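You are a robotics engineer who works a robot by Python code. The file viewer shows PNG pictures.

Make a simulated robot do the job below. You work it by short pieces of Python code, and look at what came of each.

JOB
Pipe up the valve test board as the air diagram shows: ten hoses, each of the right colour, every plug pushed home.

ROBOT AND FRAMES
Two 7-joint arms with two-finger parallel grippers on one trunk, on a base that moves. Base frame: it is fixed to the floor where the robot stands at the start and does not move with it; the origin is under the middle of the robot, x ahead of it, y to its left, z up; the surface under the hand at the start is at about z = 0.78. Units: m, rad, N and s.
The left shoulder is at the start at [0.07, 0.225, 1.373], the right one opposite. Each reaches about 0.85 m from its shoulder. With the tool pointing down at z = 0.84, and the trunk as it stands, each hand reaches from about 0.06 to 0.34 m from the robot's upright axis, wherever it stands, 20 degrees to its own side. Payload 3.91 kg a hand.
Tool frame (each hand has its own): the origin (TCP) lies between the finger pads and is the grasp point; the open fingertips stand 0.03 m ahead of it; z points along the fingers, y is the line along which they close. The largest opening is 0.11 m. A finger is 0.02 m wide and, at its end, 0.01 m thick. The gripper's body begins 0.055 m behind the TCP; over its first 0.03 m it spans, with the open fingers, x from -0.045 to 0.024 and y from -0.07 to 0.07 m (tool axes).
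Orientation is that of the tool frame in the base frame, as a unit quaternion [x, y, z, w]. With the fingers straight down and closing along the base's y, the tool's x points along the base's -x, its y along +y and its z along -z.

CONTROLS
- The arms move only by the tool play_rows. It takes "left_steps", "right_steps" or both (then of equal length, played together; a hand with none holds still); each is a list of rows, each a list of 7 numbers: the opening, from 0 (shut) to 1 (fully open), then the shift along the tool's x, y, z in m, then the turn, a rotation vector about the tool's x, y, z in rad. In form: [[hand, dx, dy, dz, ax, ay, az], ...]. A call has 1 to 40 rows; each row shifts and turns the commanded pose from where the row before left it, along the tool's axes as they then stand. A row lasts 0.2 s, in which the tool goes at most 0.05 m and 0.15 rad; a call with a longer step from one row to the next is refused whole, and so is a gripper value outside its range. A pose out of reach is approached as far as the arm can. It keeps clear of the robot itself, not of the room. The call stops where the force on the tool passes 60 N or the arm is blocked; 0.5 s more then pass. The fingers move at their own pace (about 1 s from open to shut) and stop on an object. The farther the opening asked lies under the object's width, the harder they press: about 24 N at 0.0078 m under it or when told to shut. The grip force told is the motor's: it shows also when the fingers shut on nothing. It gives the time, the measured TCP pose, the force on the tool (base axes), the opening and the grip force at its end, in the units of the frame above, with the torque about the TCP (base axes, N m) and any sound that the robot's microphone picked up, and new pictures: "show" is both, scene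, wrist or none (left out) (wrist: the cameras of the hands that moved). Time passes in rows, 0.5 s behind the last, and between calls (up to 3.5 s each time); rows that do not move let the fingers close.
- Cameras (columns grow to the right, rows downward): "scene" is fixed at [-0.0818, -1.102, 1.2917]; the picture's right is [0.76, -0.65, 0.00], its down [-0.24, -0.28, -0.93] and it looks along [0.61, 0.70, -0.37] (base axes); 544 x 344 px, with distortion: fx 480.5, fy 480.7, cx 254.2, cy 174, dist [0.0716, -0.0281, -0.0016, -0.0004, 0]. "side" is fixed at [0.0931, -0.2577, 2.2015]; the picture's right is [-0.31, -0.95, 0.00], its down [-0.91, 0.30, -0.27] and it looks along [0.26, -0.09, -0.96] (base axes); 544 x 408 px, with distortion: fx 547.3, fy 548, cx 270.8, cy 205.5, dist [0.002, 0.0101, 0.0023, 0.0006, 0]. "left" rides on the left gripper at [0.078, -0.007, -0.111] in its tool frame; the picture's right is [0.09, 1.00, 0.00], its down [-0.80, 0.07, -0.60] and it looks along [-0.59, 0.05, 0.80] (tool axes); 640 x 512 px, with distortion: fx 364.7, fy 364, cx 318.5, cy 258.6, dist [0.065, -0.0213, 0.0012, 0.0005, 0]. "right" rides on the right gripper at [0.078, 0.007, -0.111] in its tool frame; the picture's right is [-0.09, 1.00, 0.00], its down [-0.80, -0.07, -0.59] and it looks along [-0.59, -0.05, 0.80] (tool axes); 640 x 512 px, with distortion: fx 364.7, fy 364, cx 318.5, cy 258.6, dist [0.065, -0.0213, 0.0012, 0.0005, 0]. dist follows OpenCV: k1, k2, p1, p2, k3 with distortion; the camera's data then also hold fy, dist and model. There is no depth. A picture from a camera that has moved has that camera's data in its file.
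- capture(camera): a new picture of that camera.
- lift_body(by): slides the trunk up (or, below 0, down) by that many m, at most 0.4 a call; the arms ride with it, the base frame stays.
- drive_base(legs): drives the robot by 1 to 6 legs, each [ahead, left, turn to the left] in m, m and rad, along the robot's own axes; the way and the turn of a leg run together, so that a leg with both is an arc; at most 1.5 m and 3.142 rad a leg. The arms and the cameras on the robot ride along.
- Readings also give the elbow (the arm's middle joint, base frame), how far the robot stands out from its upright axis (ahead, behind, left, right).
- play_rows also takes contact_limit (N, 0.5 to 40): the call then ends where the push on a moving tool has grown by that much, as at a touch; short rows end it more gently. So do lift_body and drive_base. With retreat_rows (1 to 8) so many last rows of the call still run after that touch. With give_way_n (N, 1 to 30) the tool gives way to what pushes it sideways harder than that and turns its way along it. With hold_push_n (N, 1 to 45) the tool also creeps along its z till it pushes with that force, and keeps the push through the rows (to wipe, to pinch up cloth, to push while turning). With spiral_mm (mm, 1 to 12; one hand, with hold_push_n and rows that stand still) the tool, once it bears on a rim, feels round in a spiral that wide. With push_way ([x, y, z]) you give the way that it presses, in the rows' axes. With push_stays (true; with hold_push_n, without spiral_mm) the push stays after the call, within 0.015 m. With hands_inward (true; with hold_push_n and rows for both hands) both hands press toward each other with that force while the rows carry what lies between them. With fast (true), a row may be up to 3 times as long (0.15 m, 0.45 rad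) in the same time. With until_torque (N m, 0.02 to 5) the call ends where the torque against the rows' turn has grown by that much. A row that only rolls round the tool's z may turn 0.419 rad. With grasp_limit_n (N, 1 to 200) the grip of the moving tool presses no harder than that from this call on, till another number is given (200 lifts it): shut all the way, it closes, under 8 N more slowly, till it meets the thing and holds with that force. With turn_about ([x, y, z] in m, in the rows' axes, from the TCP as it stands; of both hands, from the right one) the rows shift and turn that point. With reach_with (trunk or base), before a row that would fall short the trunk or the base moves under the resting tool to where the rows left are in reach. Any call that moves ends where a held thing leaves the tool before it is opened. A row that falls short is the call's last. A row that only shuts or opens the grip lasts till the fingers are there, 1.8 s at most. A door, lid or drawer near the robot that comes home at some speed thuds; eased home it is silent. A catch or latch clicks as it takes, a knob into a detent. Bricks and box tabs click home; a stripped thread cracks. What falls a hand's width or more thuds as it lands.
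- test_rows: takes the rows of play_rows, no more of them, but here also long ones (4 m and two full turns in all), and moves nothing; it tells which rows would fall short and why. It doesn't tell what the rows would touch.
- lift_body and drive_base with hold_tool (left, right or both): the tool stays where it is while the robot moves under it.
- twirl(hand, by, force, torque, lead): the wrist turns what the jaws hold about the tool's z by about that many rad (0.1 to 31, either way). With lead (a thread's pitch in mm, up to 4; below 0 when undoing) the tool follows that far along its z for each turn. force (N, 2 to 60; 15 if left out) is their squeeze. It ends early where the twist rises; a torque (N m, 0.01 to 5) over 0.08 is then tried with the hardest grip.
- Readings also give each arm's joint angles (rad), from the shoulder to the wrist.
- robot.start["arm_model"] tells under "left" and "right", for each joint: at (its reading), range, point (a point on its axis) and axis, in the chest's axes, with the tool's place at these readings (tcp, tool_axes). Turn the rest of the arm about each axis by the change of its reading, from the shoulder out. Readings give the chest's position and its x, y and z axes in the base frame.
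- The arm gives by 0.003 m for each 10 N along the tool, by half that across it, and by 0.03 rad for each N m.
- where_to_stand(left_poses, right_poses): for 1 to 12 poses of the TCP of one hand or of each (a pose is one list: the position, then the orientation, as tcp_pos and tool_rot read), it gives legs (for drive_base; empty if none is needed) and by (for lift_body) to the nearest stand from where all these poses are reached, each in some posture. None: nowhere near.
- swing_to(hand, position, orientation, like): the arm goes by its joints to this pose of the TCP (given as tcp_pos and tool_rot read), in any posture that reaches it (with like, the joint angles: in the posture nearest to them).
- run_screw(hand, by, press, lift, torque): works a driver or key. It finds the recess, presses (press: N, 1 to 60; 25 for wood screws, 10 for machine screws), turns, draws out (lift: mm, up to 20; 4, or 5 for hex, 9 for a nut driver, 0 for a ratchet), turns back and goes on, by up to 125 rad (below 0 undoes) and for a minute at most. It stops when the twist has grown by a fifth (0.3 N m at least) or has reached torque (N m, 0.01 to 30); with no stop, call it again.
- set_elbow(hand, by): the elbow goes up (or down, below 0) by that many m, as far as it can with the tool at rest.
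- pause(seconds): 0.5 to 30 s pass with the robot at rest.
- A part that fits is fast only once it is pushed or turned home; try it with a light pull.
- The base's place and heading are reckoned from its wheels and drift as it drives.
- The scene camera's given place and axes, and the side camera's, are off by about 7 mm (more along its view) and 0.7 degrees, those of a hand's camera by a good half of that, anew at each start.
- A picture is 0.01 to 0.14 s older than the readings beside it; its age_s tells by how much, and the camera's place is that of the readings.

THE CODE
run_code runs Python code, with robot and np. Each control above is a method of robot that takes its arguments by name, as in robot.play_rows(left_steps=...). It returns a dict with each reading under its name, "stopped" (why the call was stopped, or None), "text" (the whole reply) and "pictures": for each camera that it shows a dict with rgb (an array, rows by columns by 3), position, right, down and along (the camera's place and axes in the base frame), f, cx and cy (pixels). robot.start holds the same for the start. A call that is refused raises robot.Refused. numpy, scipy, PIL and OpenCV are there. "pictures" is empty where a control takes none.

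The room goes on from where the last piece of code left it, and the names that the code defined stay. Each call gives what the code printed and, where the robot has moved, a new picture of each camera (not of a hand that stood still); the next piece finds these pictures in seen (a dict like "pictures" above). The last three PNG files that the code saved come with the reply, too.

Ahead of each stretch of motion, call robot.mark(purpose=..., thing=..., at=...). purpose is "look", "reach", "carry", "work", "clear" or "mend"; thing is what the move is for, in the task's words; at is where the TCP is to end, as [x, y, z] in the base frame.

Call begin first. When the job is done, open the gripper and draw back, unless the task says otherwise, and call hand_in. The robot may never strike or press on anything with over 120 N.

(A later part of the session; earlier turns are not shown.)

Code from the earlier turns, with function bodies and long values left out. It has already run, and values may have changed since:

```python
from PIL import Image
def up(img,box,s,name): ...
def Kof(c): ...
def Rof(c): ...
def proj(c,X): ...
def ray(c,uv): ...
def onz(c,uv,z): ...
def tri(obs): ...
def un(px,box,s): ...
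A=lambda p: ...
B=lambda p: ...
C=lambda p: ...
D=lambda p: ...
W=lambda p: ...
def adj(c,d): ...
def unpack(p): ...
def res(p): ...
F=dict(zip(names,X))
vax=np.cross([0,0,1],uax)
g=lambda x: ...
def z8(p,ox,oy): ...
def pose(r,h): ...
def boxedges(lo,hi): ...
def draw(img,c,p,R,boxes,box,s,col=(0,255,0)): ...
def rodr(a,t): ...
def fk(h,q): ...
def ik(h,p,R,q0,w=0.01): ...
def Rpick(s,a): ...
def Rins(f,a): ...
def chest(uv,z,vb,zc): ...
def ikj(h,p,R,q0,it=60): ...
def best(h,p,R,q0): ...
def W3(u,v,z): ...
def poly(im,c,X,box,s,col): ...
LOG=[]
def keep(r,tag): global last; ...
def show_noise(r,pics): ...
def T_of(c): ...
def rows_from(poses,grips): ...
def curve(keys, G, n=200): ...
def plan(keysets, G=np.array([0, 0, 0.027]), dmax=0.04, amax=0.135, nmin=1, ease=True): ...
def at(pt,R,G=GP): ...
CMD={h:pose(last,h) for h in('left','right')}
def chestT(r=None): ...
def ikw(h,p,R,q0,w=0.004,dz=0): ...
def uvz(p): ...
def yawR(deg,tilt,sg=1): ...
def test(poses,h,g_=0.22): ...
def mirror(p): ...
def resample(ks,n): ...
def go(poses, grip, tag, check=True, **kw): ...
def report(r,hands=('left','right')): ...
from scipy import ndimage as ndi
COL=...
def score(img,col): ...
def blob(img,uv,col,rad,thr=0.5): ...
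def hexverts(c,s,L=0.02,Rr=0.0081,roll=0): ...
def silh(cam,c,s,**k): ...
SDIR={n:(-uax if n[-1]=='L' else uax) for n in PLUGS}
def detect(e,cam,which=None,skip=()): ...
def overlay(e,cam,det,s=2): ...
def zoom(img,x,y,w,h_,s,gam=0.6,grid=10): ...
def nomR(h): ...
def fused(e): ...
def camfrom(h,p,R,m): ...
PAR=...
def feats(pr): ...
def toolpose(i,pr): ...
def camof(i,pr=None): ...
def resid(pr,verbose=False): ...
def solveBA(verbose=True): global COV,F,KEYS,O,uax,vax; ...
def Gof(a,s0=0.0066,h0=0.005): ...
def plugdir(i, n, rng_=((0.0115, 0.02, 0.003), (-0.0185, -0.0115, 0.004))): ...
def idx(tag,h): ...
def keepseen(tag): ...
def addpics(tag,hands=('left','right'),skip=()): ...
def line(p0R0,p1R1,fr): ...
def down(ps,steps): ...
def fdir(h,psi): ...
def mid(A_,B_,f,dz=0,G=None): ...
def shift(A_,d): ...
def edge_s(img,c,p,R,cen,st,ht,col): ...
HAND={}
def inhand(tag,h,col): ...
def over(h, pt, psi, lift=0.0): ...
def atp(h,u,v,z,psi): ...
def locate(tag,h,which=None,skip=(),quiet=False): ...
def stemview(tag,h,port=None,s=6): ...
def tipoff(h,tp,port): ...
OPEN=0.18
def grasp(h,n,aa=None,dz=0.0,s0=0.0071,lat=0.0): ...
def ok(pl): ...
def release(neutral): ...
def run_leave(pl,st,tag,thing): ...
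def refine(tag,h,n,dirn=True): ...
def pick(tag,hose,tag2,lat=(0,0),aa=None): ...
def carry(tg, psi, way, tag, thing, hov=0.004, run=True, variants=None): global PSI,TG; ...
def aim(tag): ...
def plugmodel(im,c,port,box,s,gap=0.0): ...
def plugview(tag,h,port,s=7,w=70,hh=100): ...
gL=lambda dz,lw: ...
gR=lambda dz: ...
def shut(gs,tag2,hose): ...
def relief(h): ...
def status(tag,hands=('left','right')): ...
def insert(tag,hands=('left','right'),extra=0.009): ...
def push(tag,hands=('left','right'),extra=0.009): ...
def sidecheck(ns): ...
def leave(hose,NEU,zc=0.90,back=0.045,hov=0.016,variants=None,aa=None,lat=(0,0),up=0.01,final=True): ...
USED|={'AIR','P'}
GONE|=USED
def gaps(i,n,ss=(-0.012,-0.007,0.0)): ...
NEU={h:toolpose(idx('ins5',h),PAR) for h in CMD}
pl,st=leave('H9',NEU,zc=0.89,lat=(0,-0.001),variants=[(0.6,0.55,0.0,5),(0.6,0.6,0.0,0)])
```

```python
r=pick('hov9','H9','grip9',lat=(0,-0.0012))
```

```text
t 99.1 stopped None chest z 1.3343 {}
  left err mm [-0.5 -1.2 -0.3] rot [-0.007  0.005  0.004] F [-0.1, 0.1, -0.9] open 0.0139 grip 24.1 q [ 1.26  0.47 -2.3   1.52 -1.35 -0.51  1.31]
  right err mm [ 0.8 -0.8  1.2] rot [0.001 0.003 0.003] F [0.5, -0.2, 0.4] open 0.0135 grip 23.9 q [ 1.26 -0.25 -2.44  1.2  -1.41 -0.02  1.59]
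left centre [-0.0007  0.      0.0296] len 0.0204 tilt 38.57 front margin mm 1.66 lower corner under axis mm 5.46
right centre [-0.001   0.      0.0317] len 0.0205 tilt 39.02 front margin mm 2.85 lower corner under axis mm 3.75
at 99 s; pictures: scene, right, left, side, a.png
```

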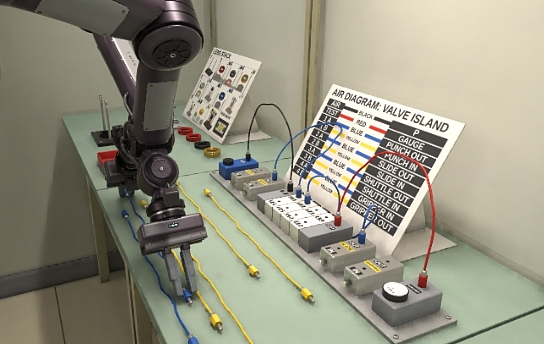

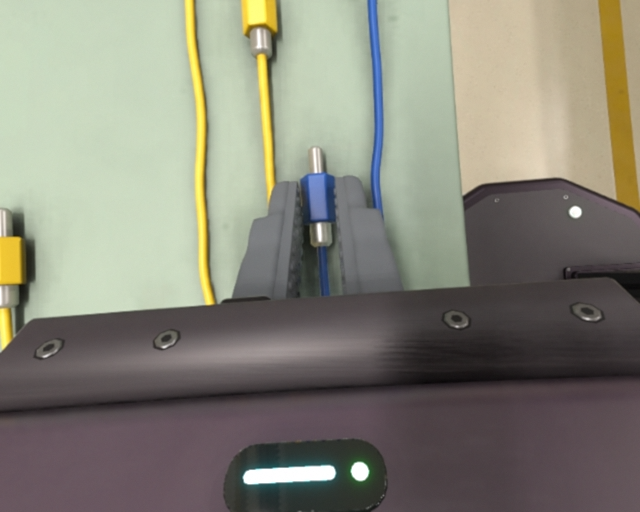

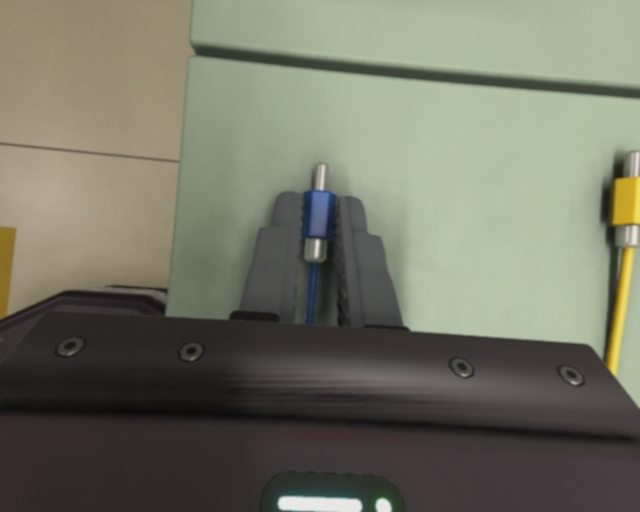

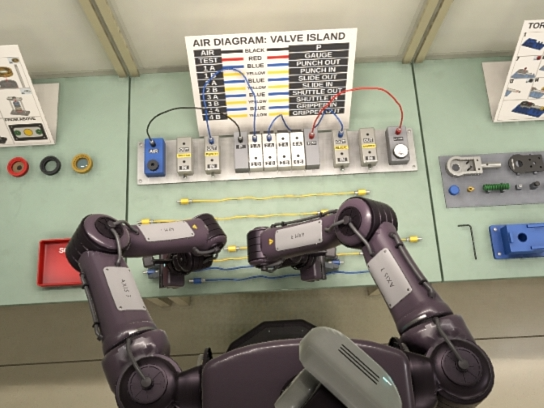

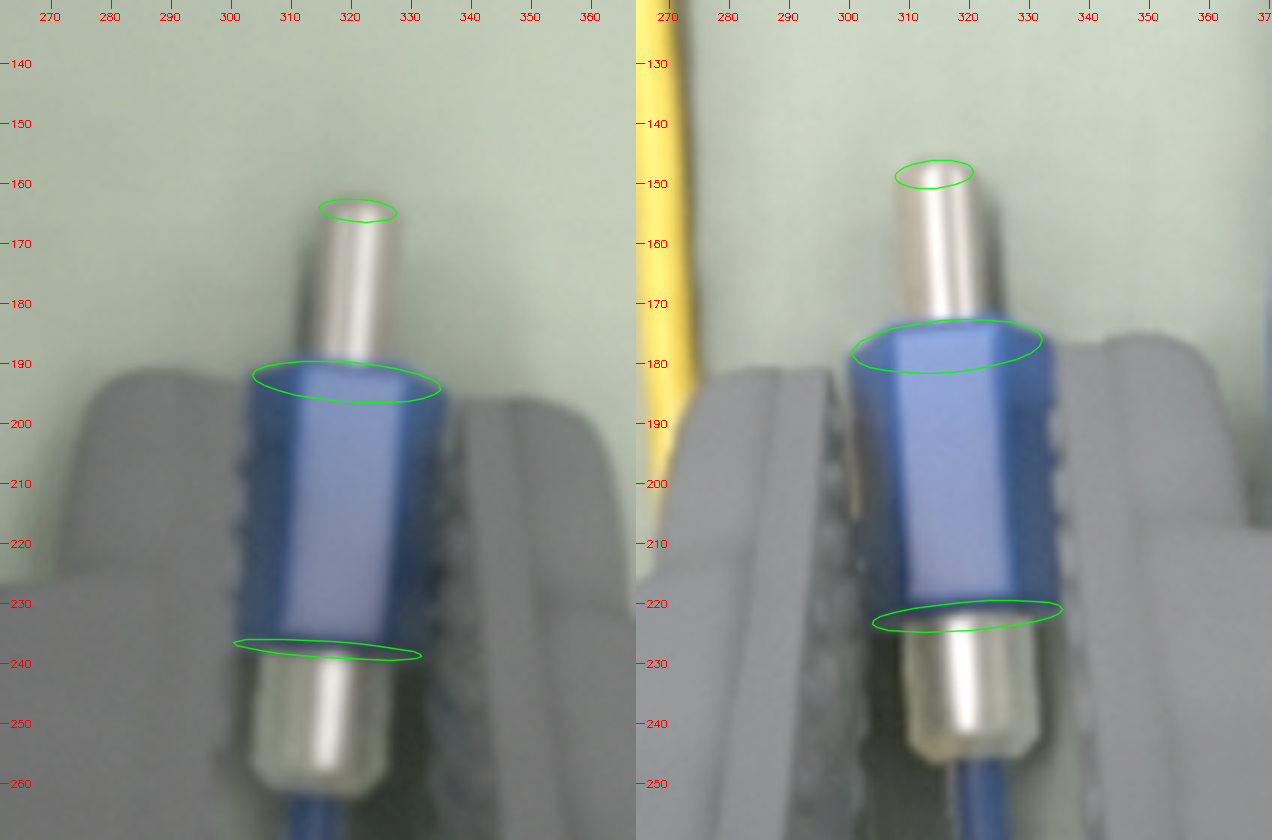

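```python
cen,st_=HAND['right']; HAND['right']=(cen+0.0004*np.array([st_[2],0,-st_[0]]),st_)
r=carry(('C1O','3A'),(12,12),[((-0.29,-0.13,0.91),(0.04,-0.13,0.91)),((-0.252,-0.015,0.89),(0.019,-0.015,0.89))],'over9','blue hose to SHUTTLE OUT and 3A',hov=0.006)
```

```text
23 rows
t 104.0 stopped None chest z 1.3326 {}
  left err mm [-1.8 -0.8 -1. ] rot [ 0.005  0.003 -0.001] F [-0.2, -0.6, -0.4] open 0.0139 grip 23.6 q [ 1.16  0.74 -1.98  1.2   0.05 -0.26  1.71]
  right err mm [1.4 2.6 1.6] rot [0.003 0.001 0.003] F [0.4, 0.4, -0.1] open 0.0135 grip 24.5 q [ 1.3   0.16 -2.2   1.06 -0.17 -0.56  2.2 ]
left seen {'C1I': (-0.1, 0.0), 'C1O': (0.1, -0.0), 'C2I': (-0.0, -0.0)} d [ 0.2  0.8 -0.5 -0.  -0.3 -0.3]
left C1O tip off mm [-0.3 -1.9  4.6] axis [-0.003  0.005 -1.   ]
right seen {'1B': (-0.0, 0.0), '2B': (0.1, -0.1), '3A': (-0.0, 0.2), '3B': (-0.0, -0.0), '4A': (0.0, -0.0), '4B': (-0.0, 0.0)} d [ 0.4  0.  -0.6  0.7  0.4 -0.1]
right 3A tip off mm [-2.4  0.5  7.3] axis [-0.001  0.004 -1.   ]
at 104 s; pictures: scene, right, left, side, a.png
```

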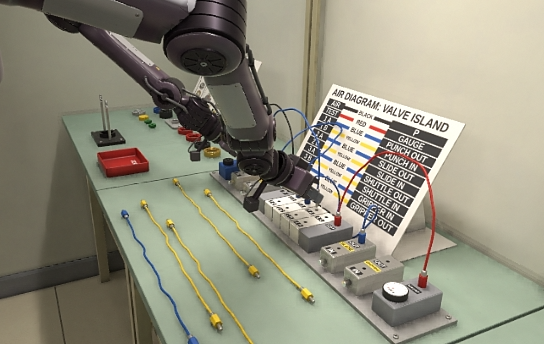

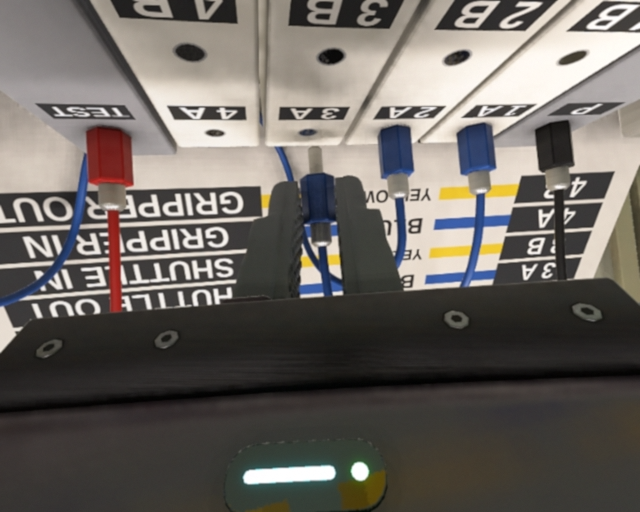

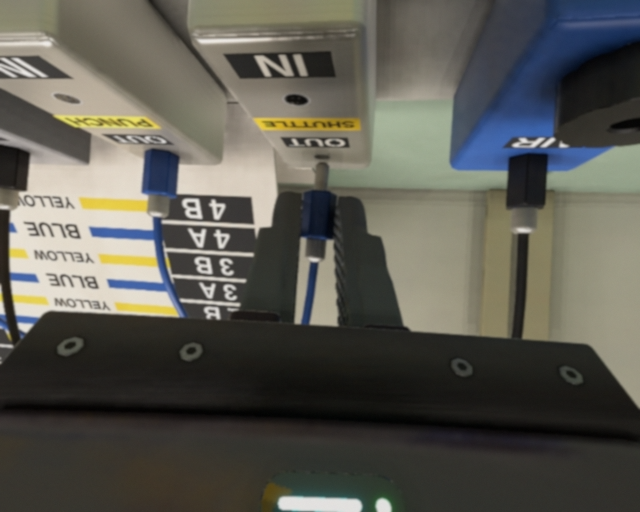

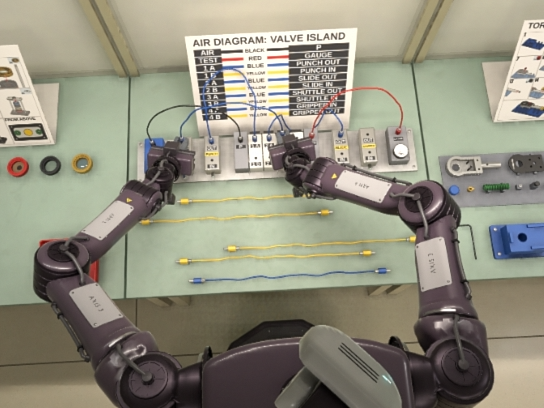

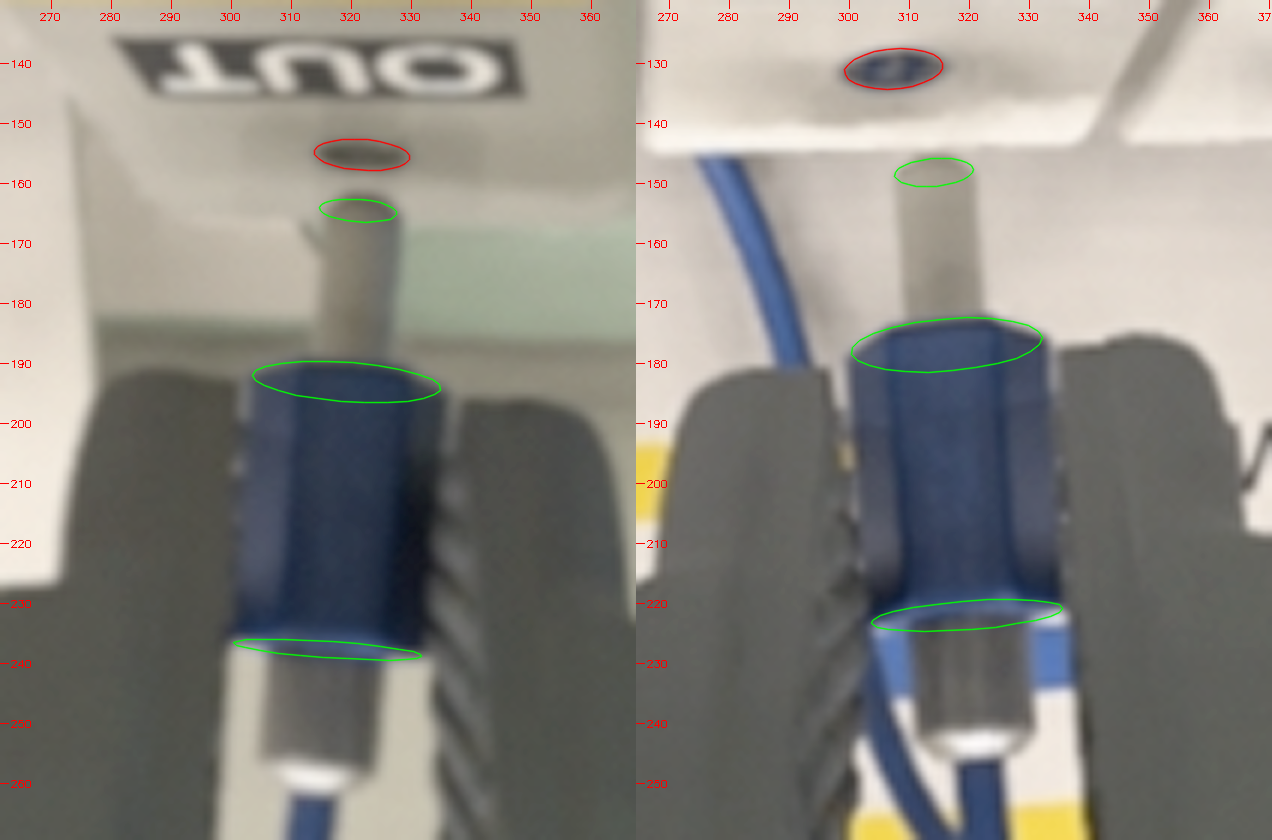

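```python
for h,dy,ds in(('left',0.0003,0.0003),('right',0.0001,0.0)):
    cen,st_=HAND[h]; HAND[h]=(cen+st_*ds+[0,dy,0],st_)
r=insert('ins9')
```

```text
t 106.0 stopped None chest z 1.3329 {}
  left err mm [ 0.1 -0.7  2.6] rot [-0.004 -0.005 -0.005] F [-1.1, 1.2, 4.1] open 0.0139 grip 24.0 q [ 1.15  0.71 -2.    1.15  0.08 -0.25  1.73]
  right err mm [0.1 1.3 0. ] rot [-0.002 -0.006 -0.001] F [-0.8, 1.2, 2.4] open 0.0135 grip 24.0 q [ 1.26  0.14 -2.21  1.01 -0.13 -0.55  2.18]
left C1O tip off mm [ 0.1  0.4 -3.1] ['C1I']
right 3A tip off mm [-0.  -0.  -5.3] ['1B', '2B', '3B', '4A', '4B']
t 107.4 stopped None chest z 1.3347 {'heard': 'snap, snap'}
  left err mm [ 1.8 -1.2  8.8] rot [-0.012 -0.02   0.   ] F [-0.7, 0.7, 12.2] open 0.0139 grip 23.6 q [ 1.11  0.67 -2.    1.09  0.12 -0.23  1.73]
  right err mm [ 0.7 -0.6  6.6] rot [ 0.001 -0.026 -0.004] F [-0.7, -0.2, 14.0] open 0.0138 grip 23.9 q [ 1.18  0.14 -2.15  0.95 -0.08 -0.54  2.08]
left C1O tip off mm [  0.2   1.3 -12.6] ['C1I']
right 3A tip off mm [ -0.    0.2 -14.5] ['2B', '3B', '4B']
at 107 s; pictures: scene, right, left, side, a.png
```

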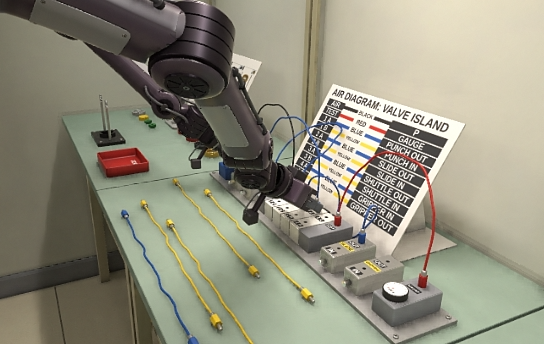

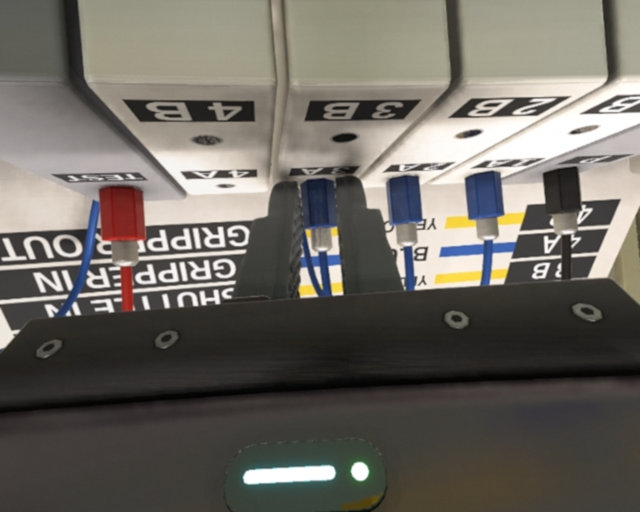

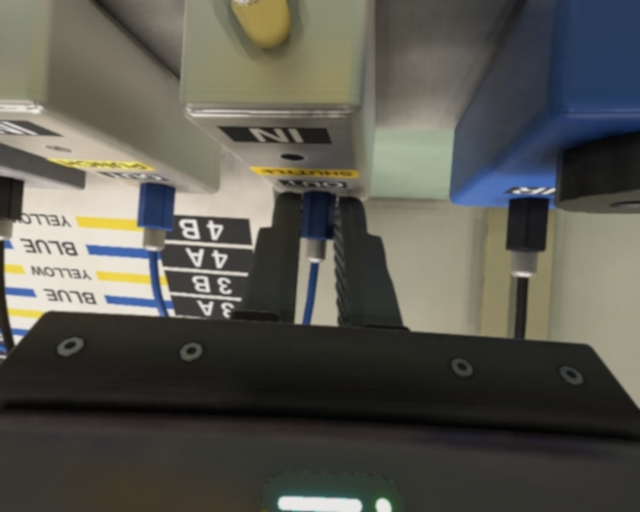

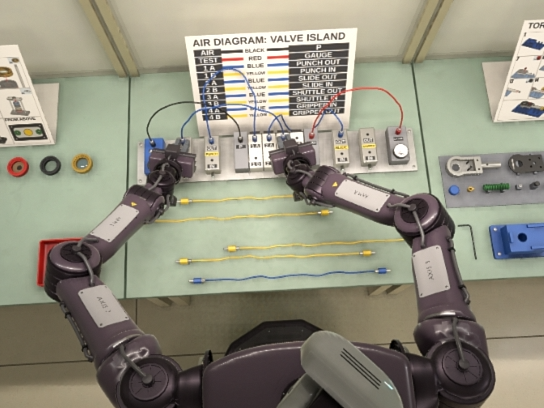

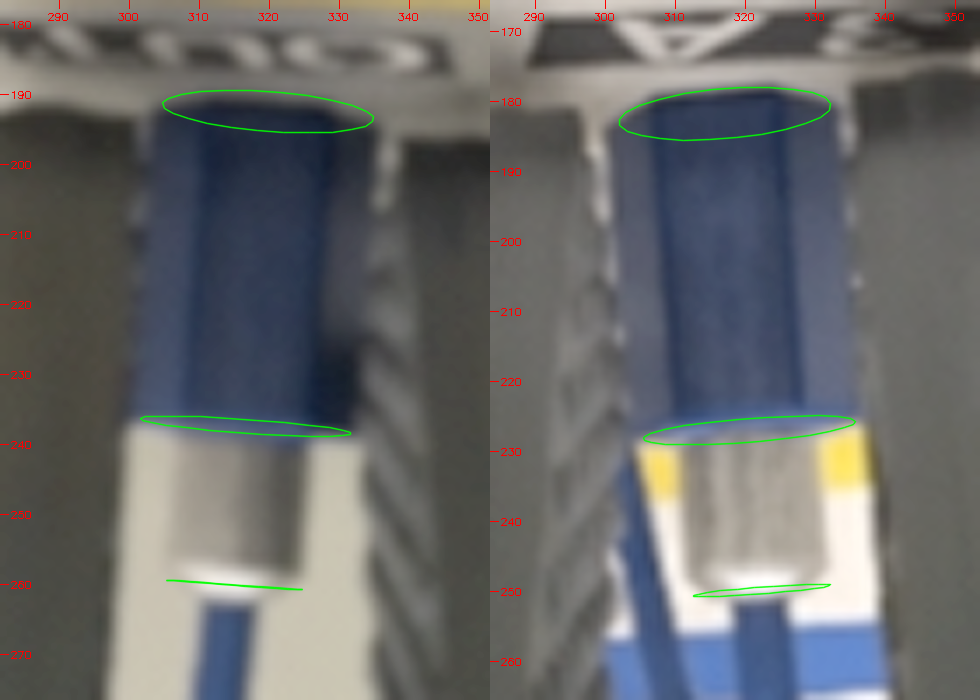

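```python
USED|={'C1O','3A'}; GONE|=USED
def nexthose(prev,hose,tag,lat=(0,0),**kw):
    global NEU
    NEU={h:toolpose(idx(prev,h),PAR) for h in CMD}
    res_=leave(hose,NEU,lat=lat,**kw)
    if res_ is None: return None
    r=run_leave(*res_,tag,COL[hose]+' hose, both plugs')
    for h,e_ in(('left','L'),('right','R')): CMD[h],d=refine(tag,h,hose+e_)
    return r
r=nexthose('ins9','H10','hov10',zc=0.89,variants=[(0.6,0.55,0.0,5),(0.6,0.6,0.0,0),(0.75,0.5,-0.02,6),(0.4,0.5,0.0,6)])
```

```text
ok (0.6, 0.55, 0.0, 5) 18
t 112.8 stopped None chest z 1.3329 {}
  left err mm [ 1.  -1.9 -1.5] rot [-0.001 -0.005  0.001] F [-0.9, 0.2, 0.3] open 0.0196 grip 0.0 q [ 1.33  0.06 -2.42  1.56 -1.41 -0.23  1.67]
  right err mm [-0.8 -3.3 -2.6] rot [-0.004  0.    -0.002] F [-0.2, -1.0, 0.3] open 0.0196 grip 0.2 q [ 1.35  0.11 -2.46  1.6  -1.36 -0.26  1.66]
left H10L moved mm [0.6 0.1 0. ] area 1.06 edge corr -0.35 len 0.0204 dir 0.8 cmd-pose [-1.9  0.9  0.5] others ['H8L']
right H10R moved mm [-1.1  0.3  0. ] area 1.03 edge corr -0.6 len 0.0205 dir -0.1 cmd-pose [0.4 2.6 2.6] others ['H7R']
at 113 s; pictures: scene, right, left, side
```

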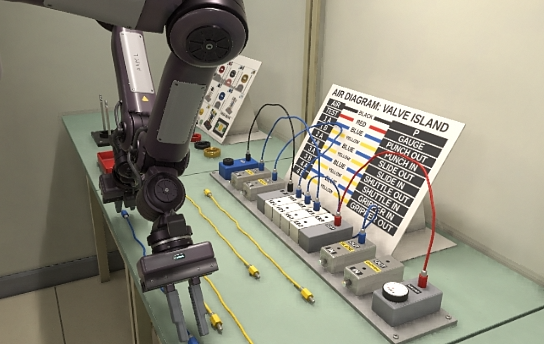

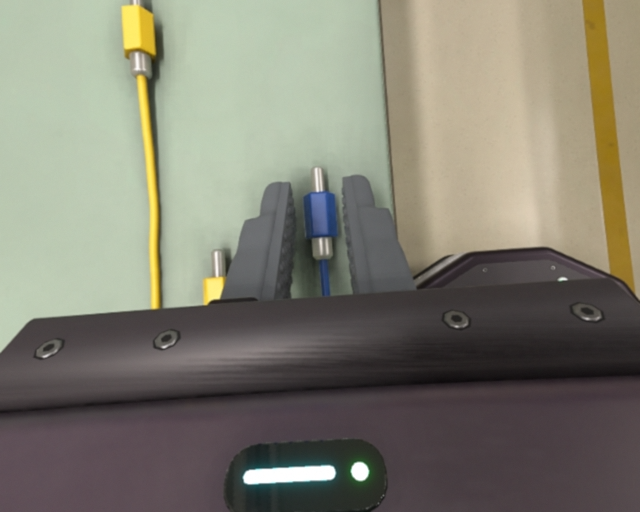

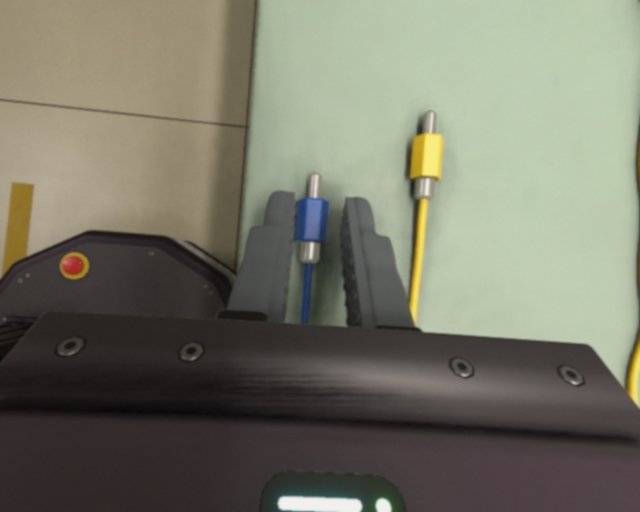

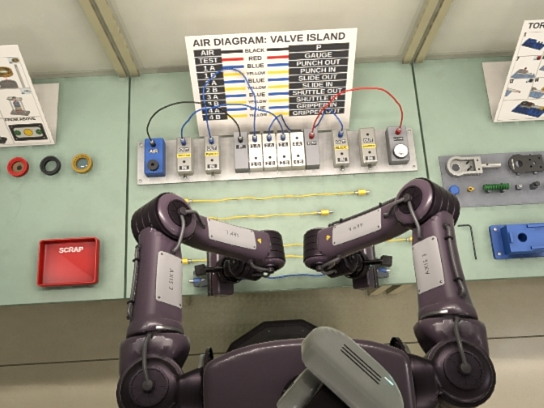

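```python
def pick(tag,hose,tag2,lat=(0,0),aa=None):
    ps={}
    for h,e_,lt in(('left','L',lat[0]),('right','R',lat[1])):
        n=hose+e_; g0=grasp(h,n,aa,-0.0006)
        ps[h]=[CMD[h],grasp(h,n,aa,0.0105,lat=lt),grasp(h,n,aa,0.005,lat=lt),grasp(h,n,aa,0.0012,lat=lt),shift(g0,vax*lt),shift(g0,vax*lt),g0,g0,g0]
    robot.mark(purpose='reach',thing=COL[hose]+' hose, both plugs',at=[float(x) for x in ps['left'][-1][0]])
    r=go(ps,[OPEN]*5+[0]*3,tag2)
    GONE.update({hose+'L',hose+'R'})
    for h in CMD:
        CMD[h]=locate(tag2,h,quiet=True); inhand(tag2,h,COL[hose])
    Image.fromarray(np.hstack([stemview(tag2,h) for h in('left','right')])).save('a.png')
    return r
r=pick('hov10','H10','grip10')
```

```text
t 115.0 stopped None chest z 1.3329 {}
  left err mm [-1.  -1.4 -1.5] rot [0.009 0.    0.   ] F [0.7, 0.2, 2.9] open 0.0137 grip 23.8 q [ 1.28  0.04 -2.44  1.49 -1.39 -0.23  1.65]
  right err mm [-0.8  1.5  0.3] rot [-0.    -0.004  0.001] F [-0.9, 0.5, 1.3] open 0.0139 grip 24.1 q [ 1.31  0.09 -2.47  1.54 -1.35 -0.26  1.64]
left centre [-0.0009  0.      0.029 ] len 0.0205 tilt 39.5 front margin mm 1.23 lower corner under axis mm 5.89
right centre [0.0006 0.     0.031 ] len 0.0206 tilt 38.96 front margin mm 3.57 lower corner under axis mm 5.24
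at 115 s; pictures: scene, right, left, side, a.png
```

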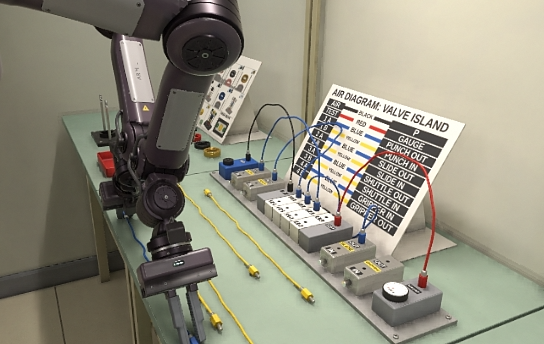

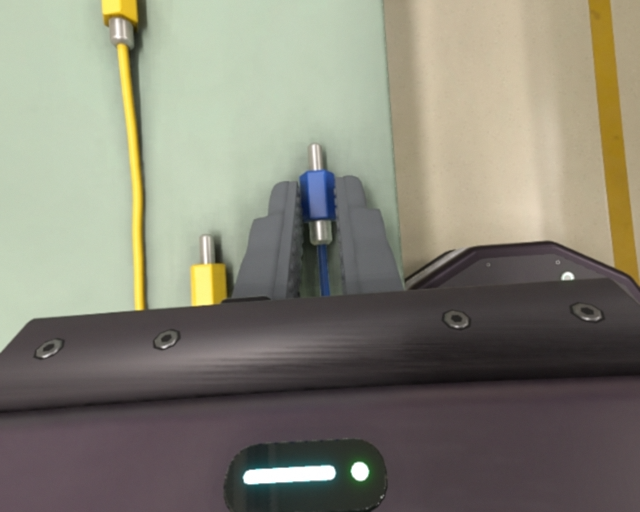

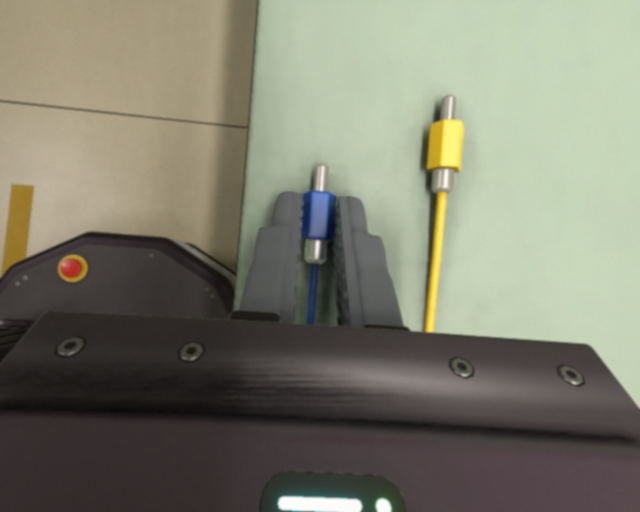

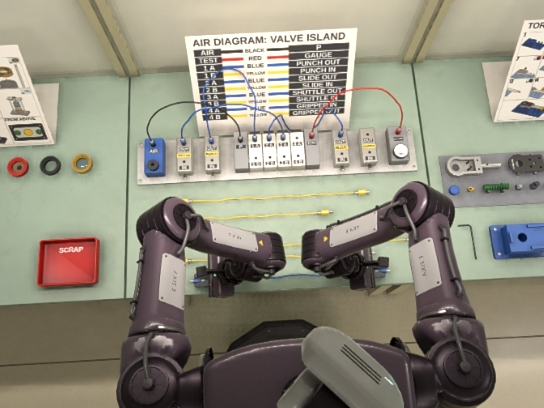

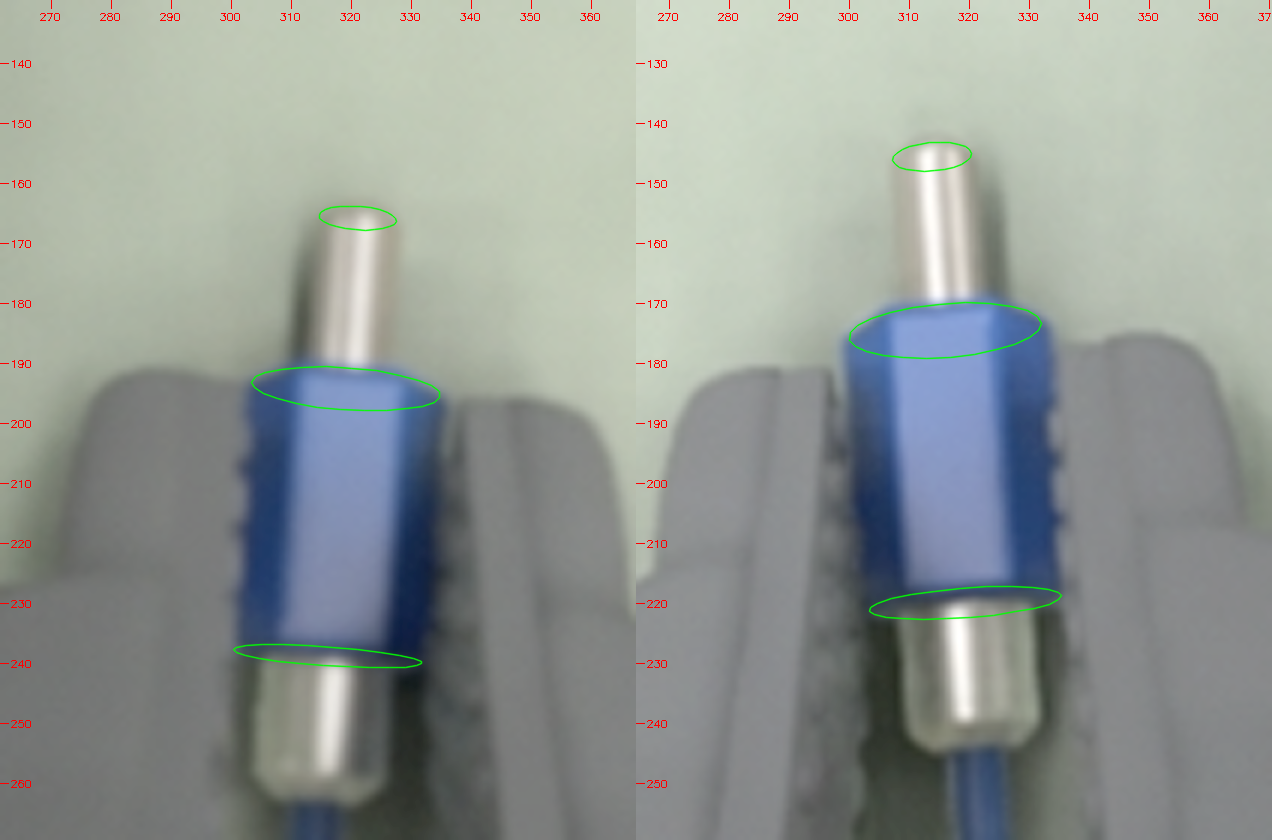

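```python
r=carry(('4A','C4I'),(10,12),[((-0.03,-0.17,0.91),(0.29,-0.17,0.91)),((0.055,-0.03,0.89),(0.25,-0.065,0.89))],'over10','blue hose to 4A and GRIPPER IN',hov=0.006)
```

```text
25 rows
t 120.3 stopped None chest z 1.3342 {}
  left err mm [-0.9 -0.4  2.7] rot [-0.007  0.001  0.001] F [0.1, 0.5, -0.4] open 0.0137 grip 23.6 q [ 1.2  -0.02 -2.06  0.86 -0.26 -0.58  2.16]
  right err mm [-0.5 -0.8  1.4] rot [0.004 0.002 0.004] F [0.3, 1.1, -0.3] open 0.0139 grip 24.3 q [ 1.18  0.85 -2.04  1.43  0.12 -0.38  1.68]
left seen {'2B': (0.1, -0.0), '3B': (-0.3, -0.0), '4A': (-0.1, 0.1), '4B': (0.3, -0.0)} d [-0.  -0.3 -0.4  0.4  0.6 -0. ]
left 4A tip off mm [ 1.4 -1.2  8.2] axis [-0.001 -0.007 -1.   ]
right seen {'C3I': (0.1, 0.1), 'C4I': (-0.1, -0.0)} d [ 1.1  0.1 -0.3 -0.5 -0.  -0.4]
right C4I tip off mm [ 1.  -0.2  6.2] axis [-0.003  0.004 -1.   ]
at 121 s; pictures: scene, right, left, side, a.png
```

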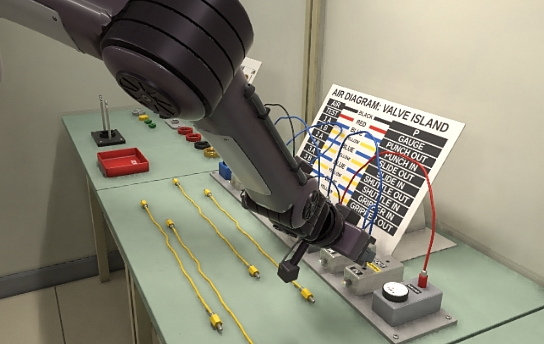

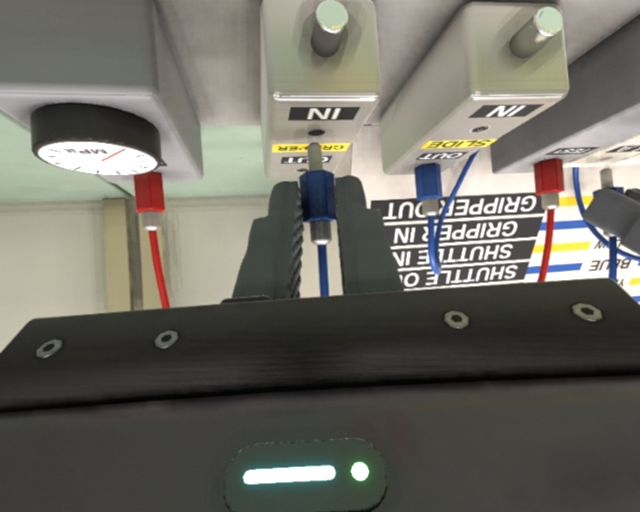

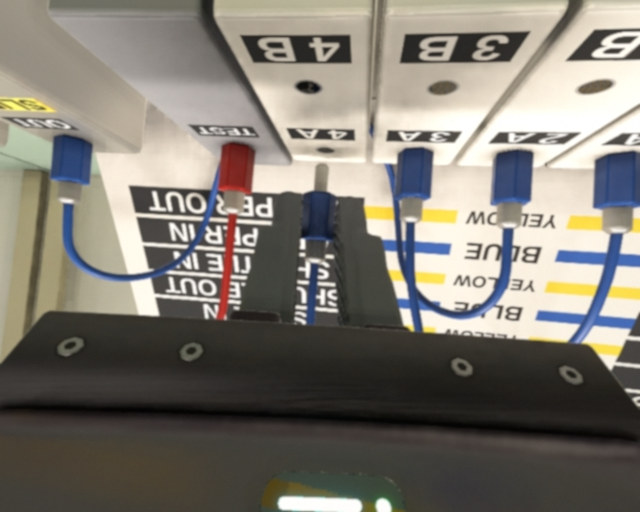

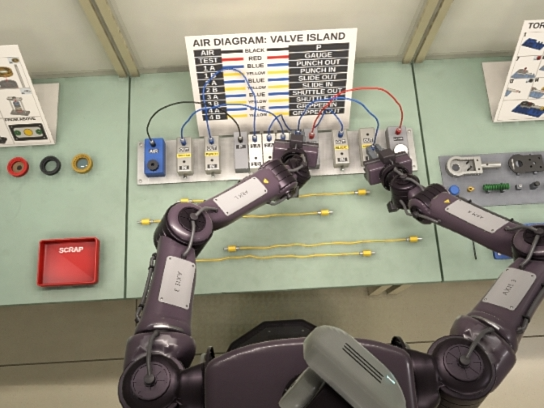

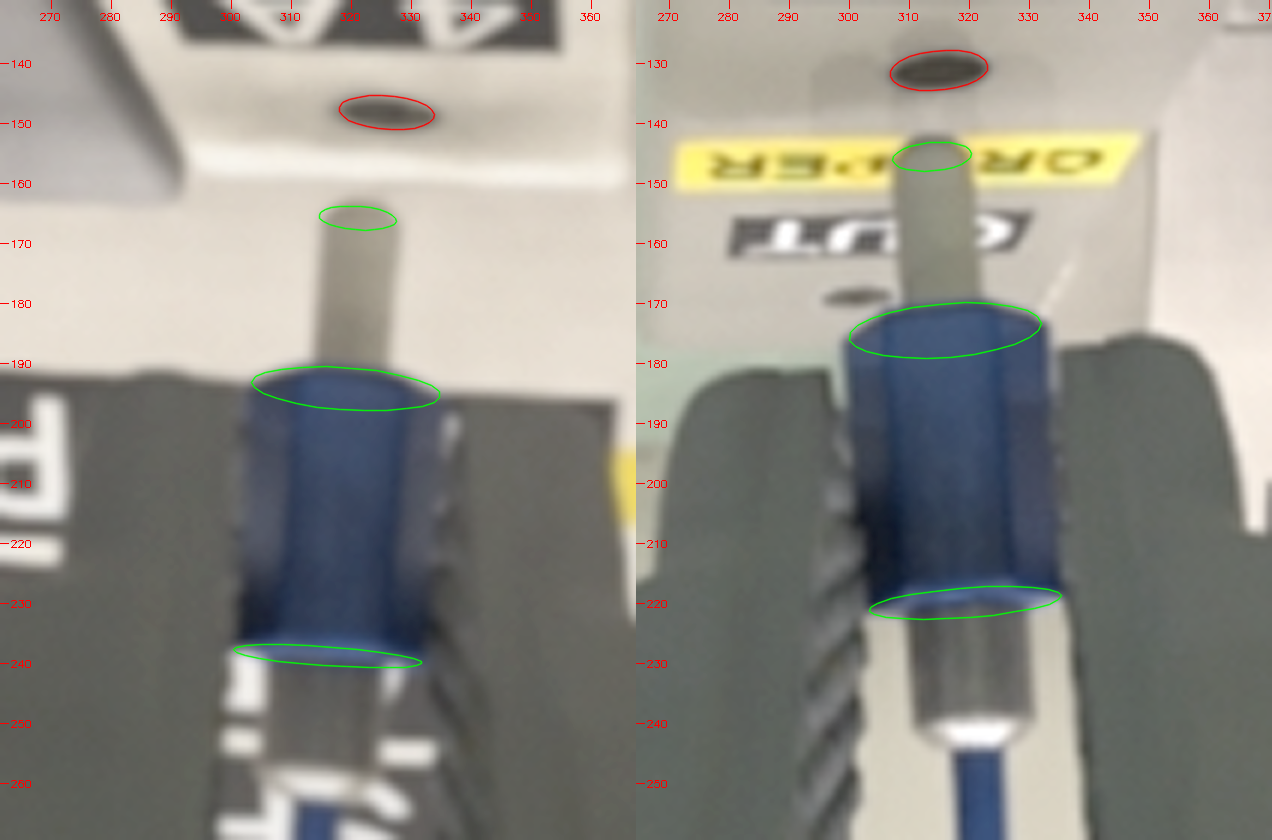

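```python
for h,dy,ds in(('left',0.0002,0.0002),('right',0.0001,0.0003)):
    cen,st_=HAND[h]; HAND[h]=(cen+st_*ds+[0,dy,0],st_)
r=insert('ins10')
```

```text
t 122.6 stopped None chest z 1.333 {}
  left err mm [ 0.7 -0.4 -1.5] rot [-0.    -0.005  0.003] F [-0.3, 1.2, 4.1] open 0.0137 grip 24.3 q [ 1.16 -0.06 -2.08  0.78 -0.23 -0.56  2.13]
  right err mm [ 1.1 -1.3  0.5] rot [ 0.003 -0.01   0.006] F [-0.2, 0.9, 2.7] open 0.0139 grip 24.0 q [ 1.17  0.82 -2.07  1.38  0.16 -0.37  1.7 ]
left 4A tip off mm [-0.1  0.8 -6.1] ['2B', '4B']
right C4I tip off mm [ 0.4  0.9 -5.5] []
t 124.4 stopped None chest z 1.3347 {'heard': 'snap, snap'}
  left err mm [ 0.8 -0.8  8.3] rot [-0.012 -0.023  0.004] F [-0.7, -0.5, 18.3] open 0.0137 grip 24.1 q [ 1.12 -0.08 -2.09  0.71 -0.18 -0.54  2.12]
  right err mm [ 2.4 -1.   9. ] rot [ 0.001 -0.028  0.   ] F [-0.5, 0.9, 13.7] open 0.0139 grip 23.7 q [ 1.13  0.79 -2.06  1.33  0.2  -0.36  1.69]
left 4A tip off mm [ -0.    1.3 -13. ] ['2B', '4B']
right C4I tip off mm [ -0.    1.5 -12.9] []
at 124 s; pictures: scene, right, left, side, a.png
```

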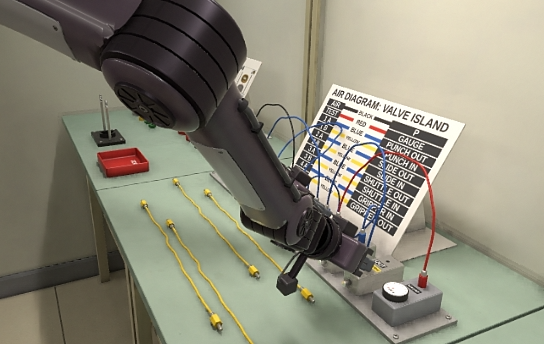

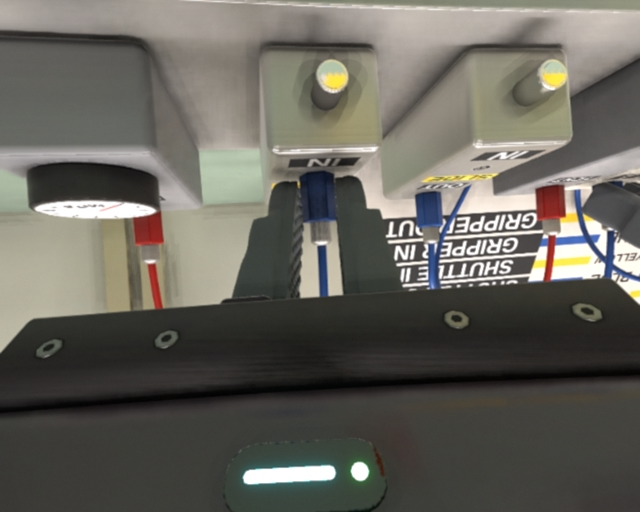

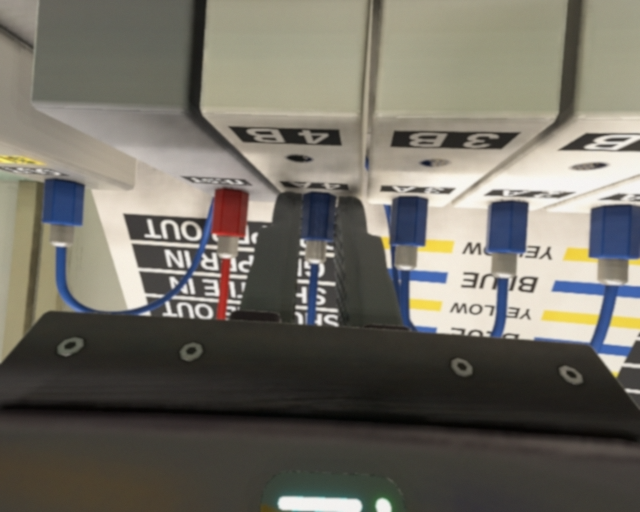

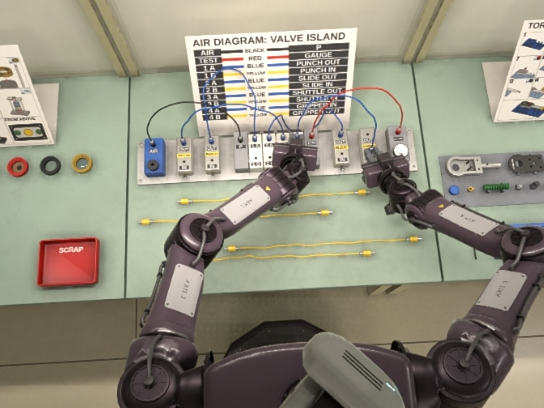

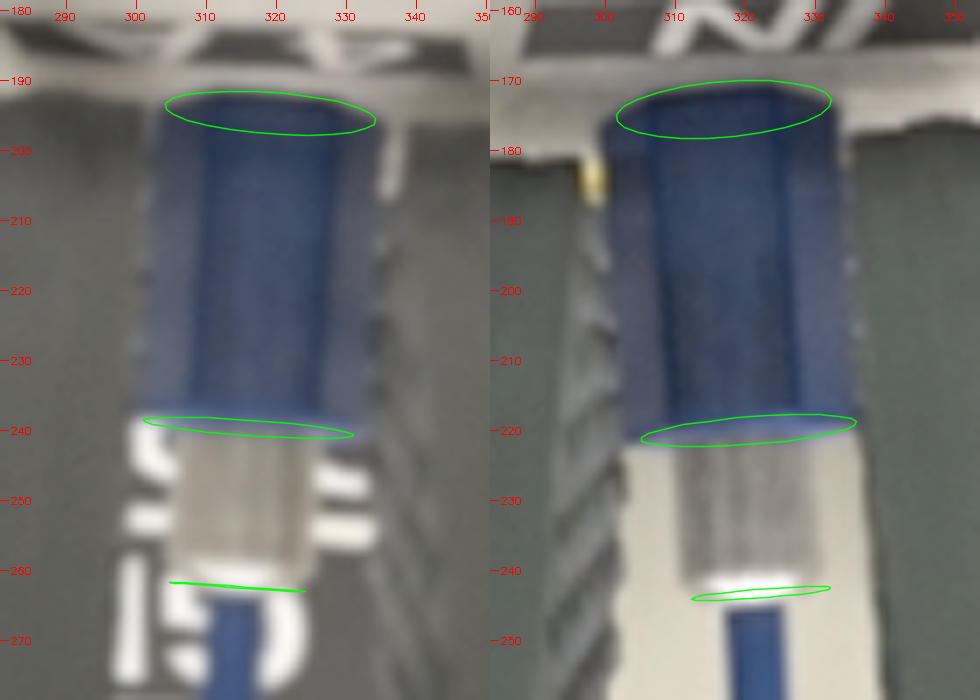

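```python
USED|={'4A','C4I'}; GONE|=USED
NEU={h:toolpose(idx('ins10',h),PAR) for h in CMD}
for ad in(42,39):
    print(ad); res_=leave('H2',NEU,zc=0.885,aa=np.radians(ad),back=0.055,up=0.0,variants=[(0.65,0.5,0.0,5),(0.75,0.5,-0.02,6)])
```

```text
42
ok (0.65, 0.5, 0.0, 5) 18
39
ok (0.65, 0.5, 0.0, 5) 18
at 124 s; pictures: scene, side
```

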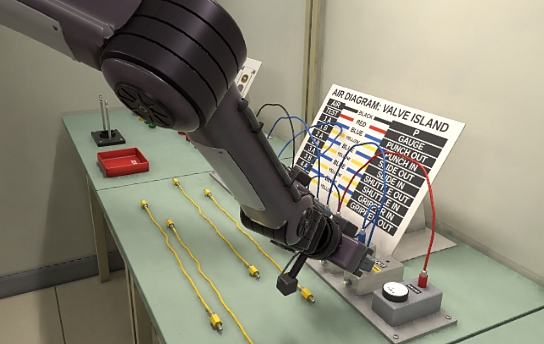

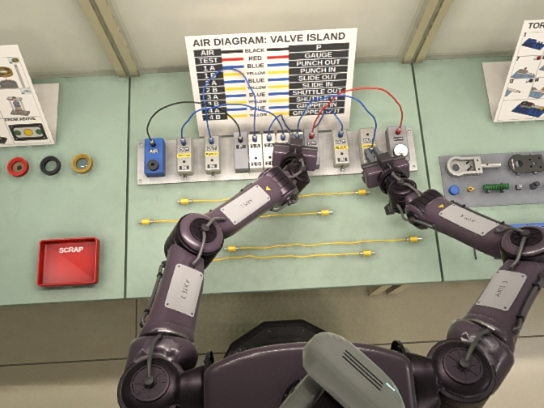

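```python
a=np.radians(41)
r=nexthose('ins10','H2','hov2',zc=0.885,back=0.055,up=0.0,variants=[(0.65,0.5,0.0,5),(0.75,0.5,-0.02,6)])
```

```text
ok (0.65, 0.5, 0.0, 5) 18
t 130.3 stopped None chest z 1.3325 {}
  left err mm [ 4.6  0.5 -2.5] rot [-0.006  0.003 -0.001] F [-0.1, 0.0, 0.8] open 0.0197 grip 0.1 q [ 1.12 -0.17 -2.41  0.31 -1.35 -0.03  0.75]
  right err mm [ 1.4  0.4 -2.4] rot [-0.006 -0.003  0.002] F [0.5, -0.7, -0.5] open 0.0196 grip 0.0 q [ 1.03 -0.18 -1.56  0.13 -1.31 -0.86  0.4 ]
left H2L moved mm [1.3 0.2 0. ] area 1.06 edge corr -0.45 len 0.0208 dir -1.2 cmd-pose [-3.5  0.3  2.2] others ['C1I']
right H2R moved mm [-0.1  0.4  0. ] area 1.05 edge corr -0.69 len 0.021 dir -0.6 cmd-pose [-1.3 -0.6  1.8] others []
at 130 s; pictures: scene, right, left, side
```

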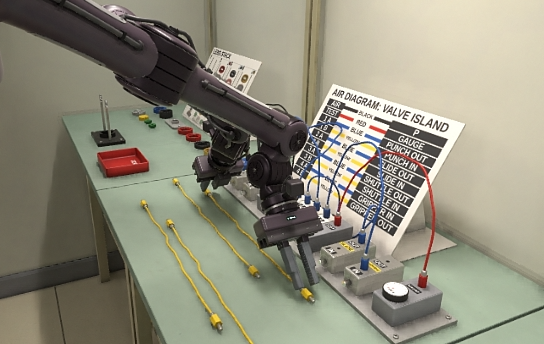

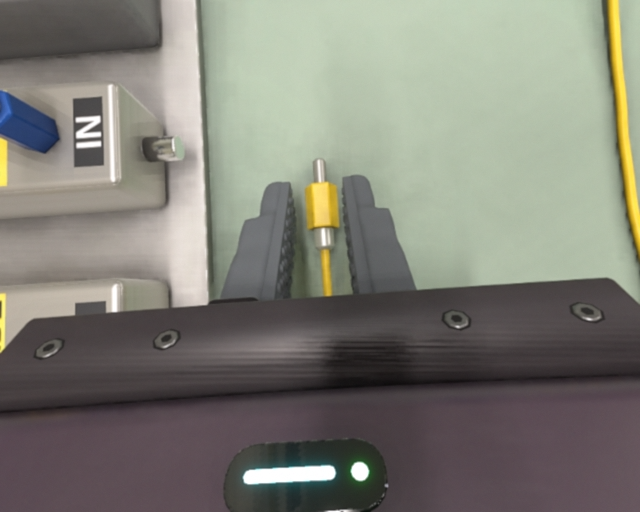

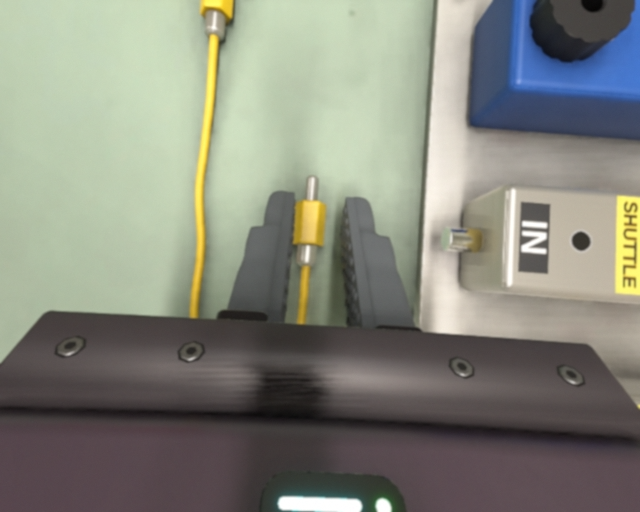

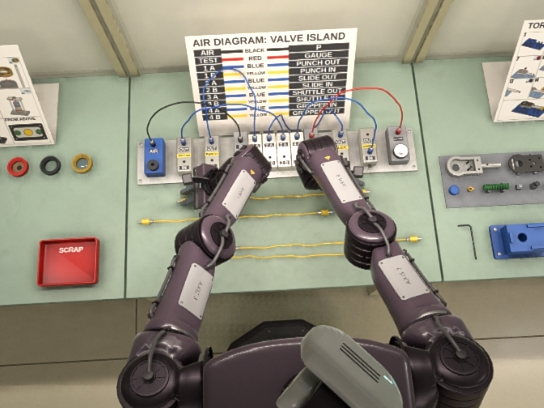

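```python
ps={h:[CMD[h]]+[grasp(h,'H2'+e_,None,z) for z in(0.0115,0.006,0.0025,0.0004)] for h,e_ in(('left','L'),('right','R'))}
print(ok(ps))
r=go(ps,OPEN,'down2')
for h,e_ in(('left','L'),('right','R')):
    CMD[h],_=refine('down2',h,'H2'+e_); print((grasp(h,'H2'+e_)[0]-CMD[h][0])*1000)
```

```text
(True, 'every row is in reach')
t 134.2 stopped None chest z 1.3337 {}
  left err mm [-1.7  1.5  2. ] rot [ 0.003 -0.002 -0.001] F [0.3, 0.5, -0.6] open 0.0197 grip 0.1 q [ 0.88  0.09 -1.1   0.49 -1.18 -1.31  0.19]
  right err mm [-1.9  0.   1.3] rot [-0.     0.004  0.003] F [-0.6, -0.7, 0.3] open 0.0196 grip 0.1 q [ 0.99 -0.14 -1.4   0.17 -1.22 -1.01  0.3 ]
left H2L moved mm [-0.  -0.1  0. ] area 1.1 edge corr -0.32 len 0.021 dir 0.0 cmd-pose [ 2.2 -2.1 -2.1] others ['C1I']
[ 2.1341 -2.0309 -2.5354]
right H2R moved mm [-0.1 -0.3  0. ] area 1.04 edge corr -0.7 len 0.021 dir -0.8 cmd-pose [ 2.8  0.2 -1.7] others []
[ 2.5433  0.4243 -2.068 ]
at 134 s; pictures: scene, right, left, side
```

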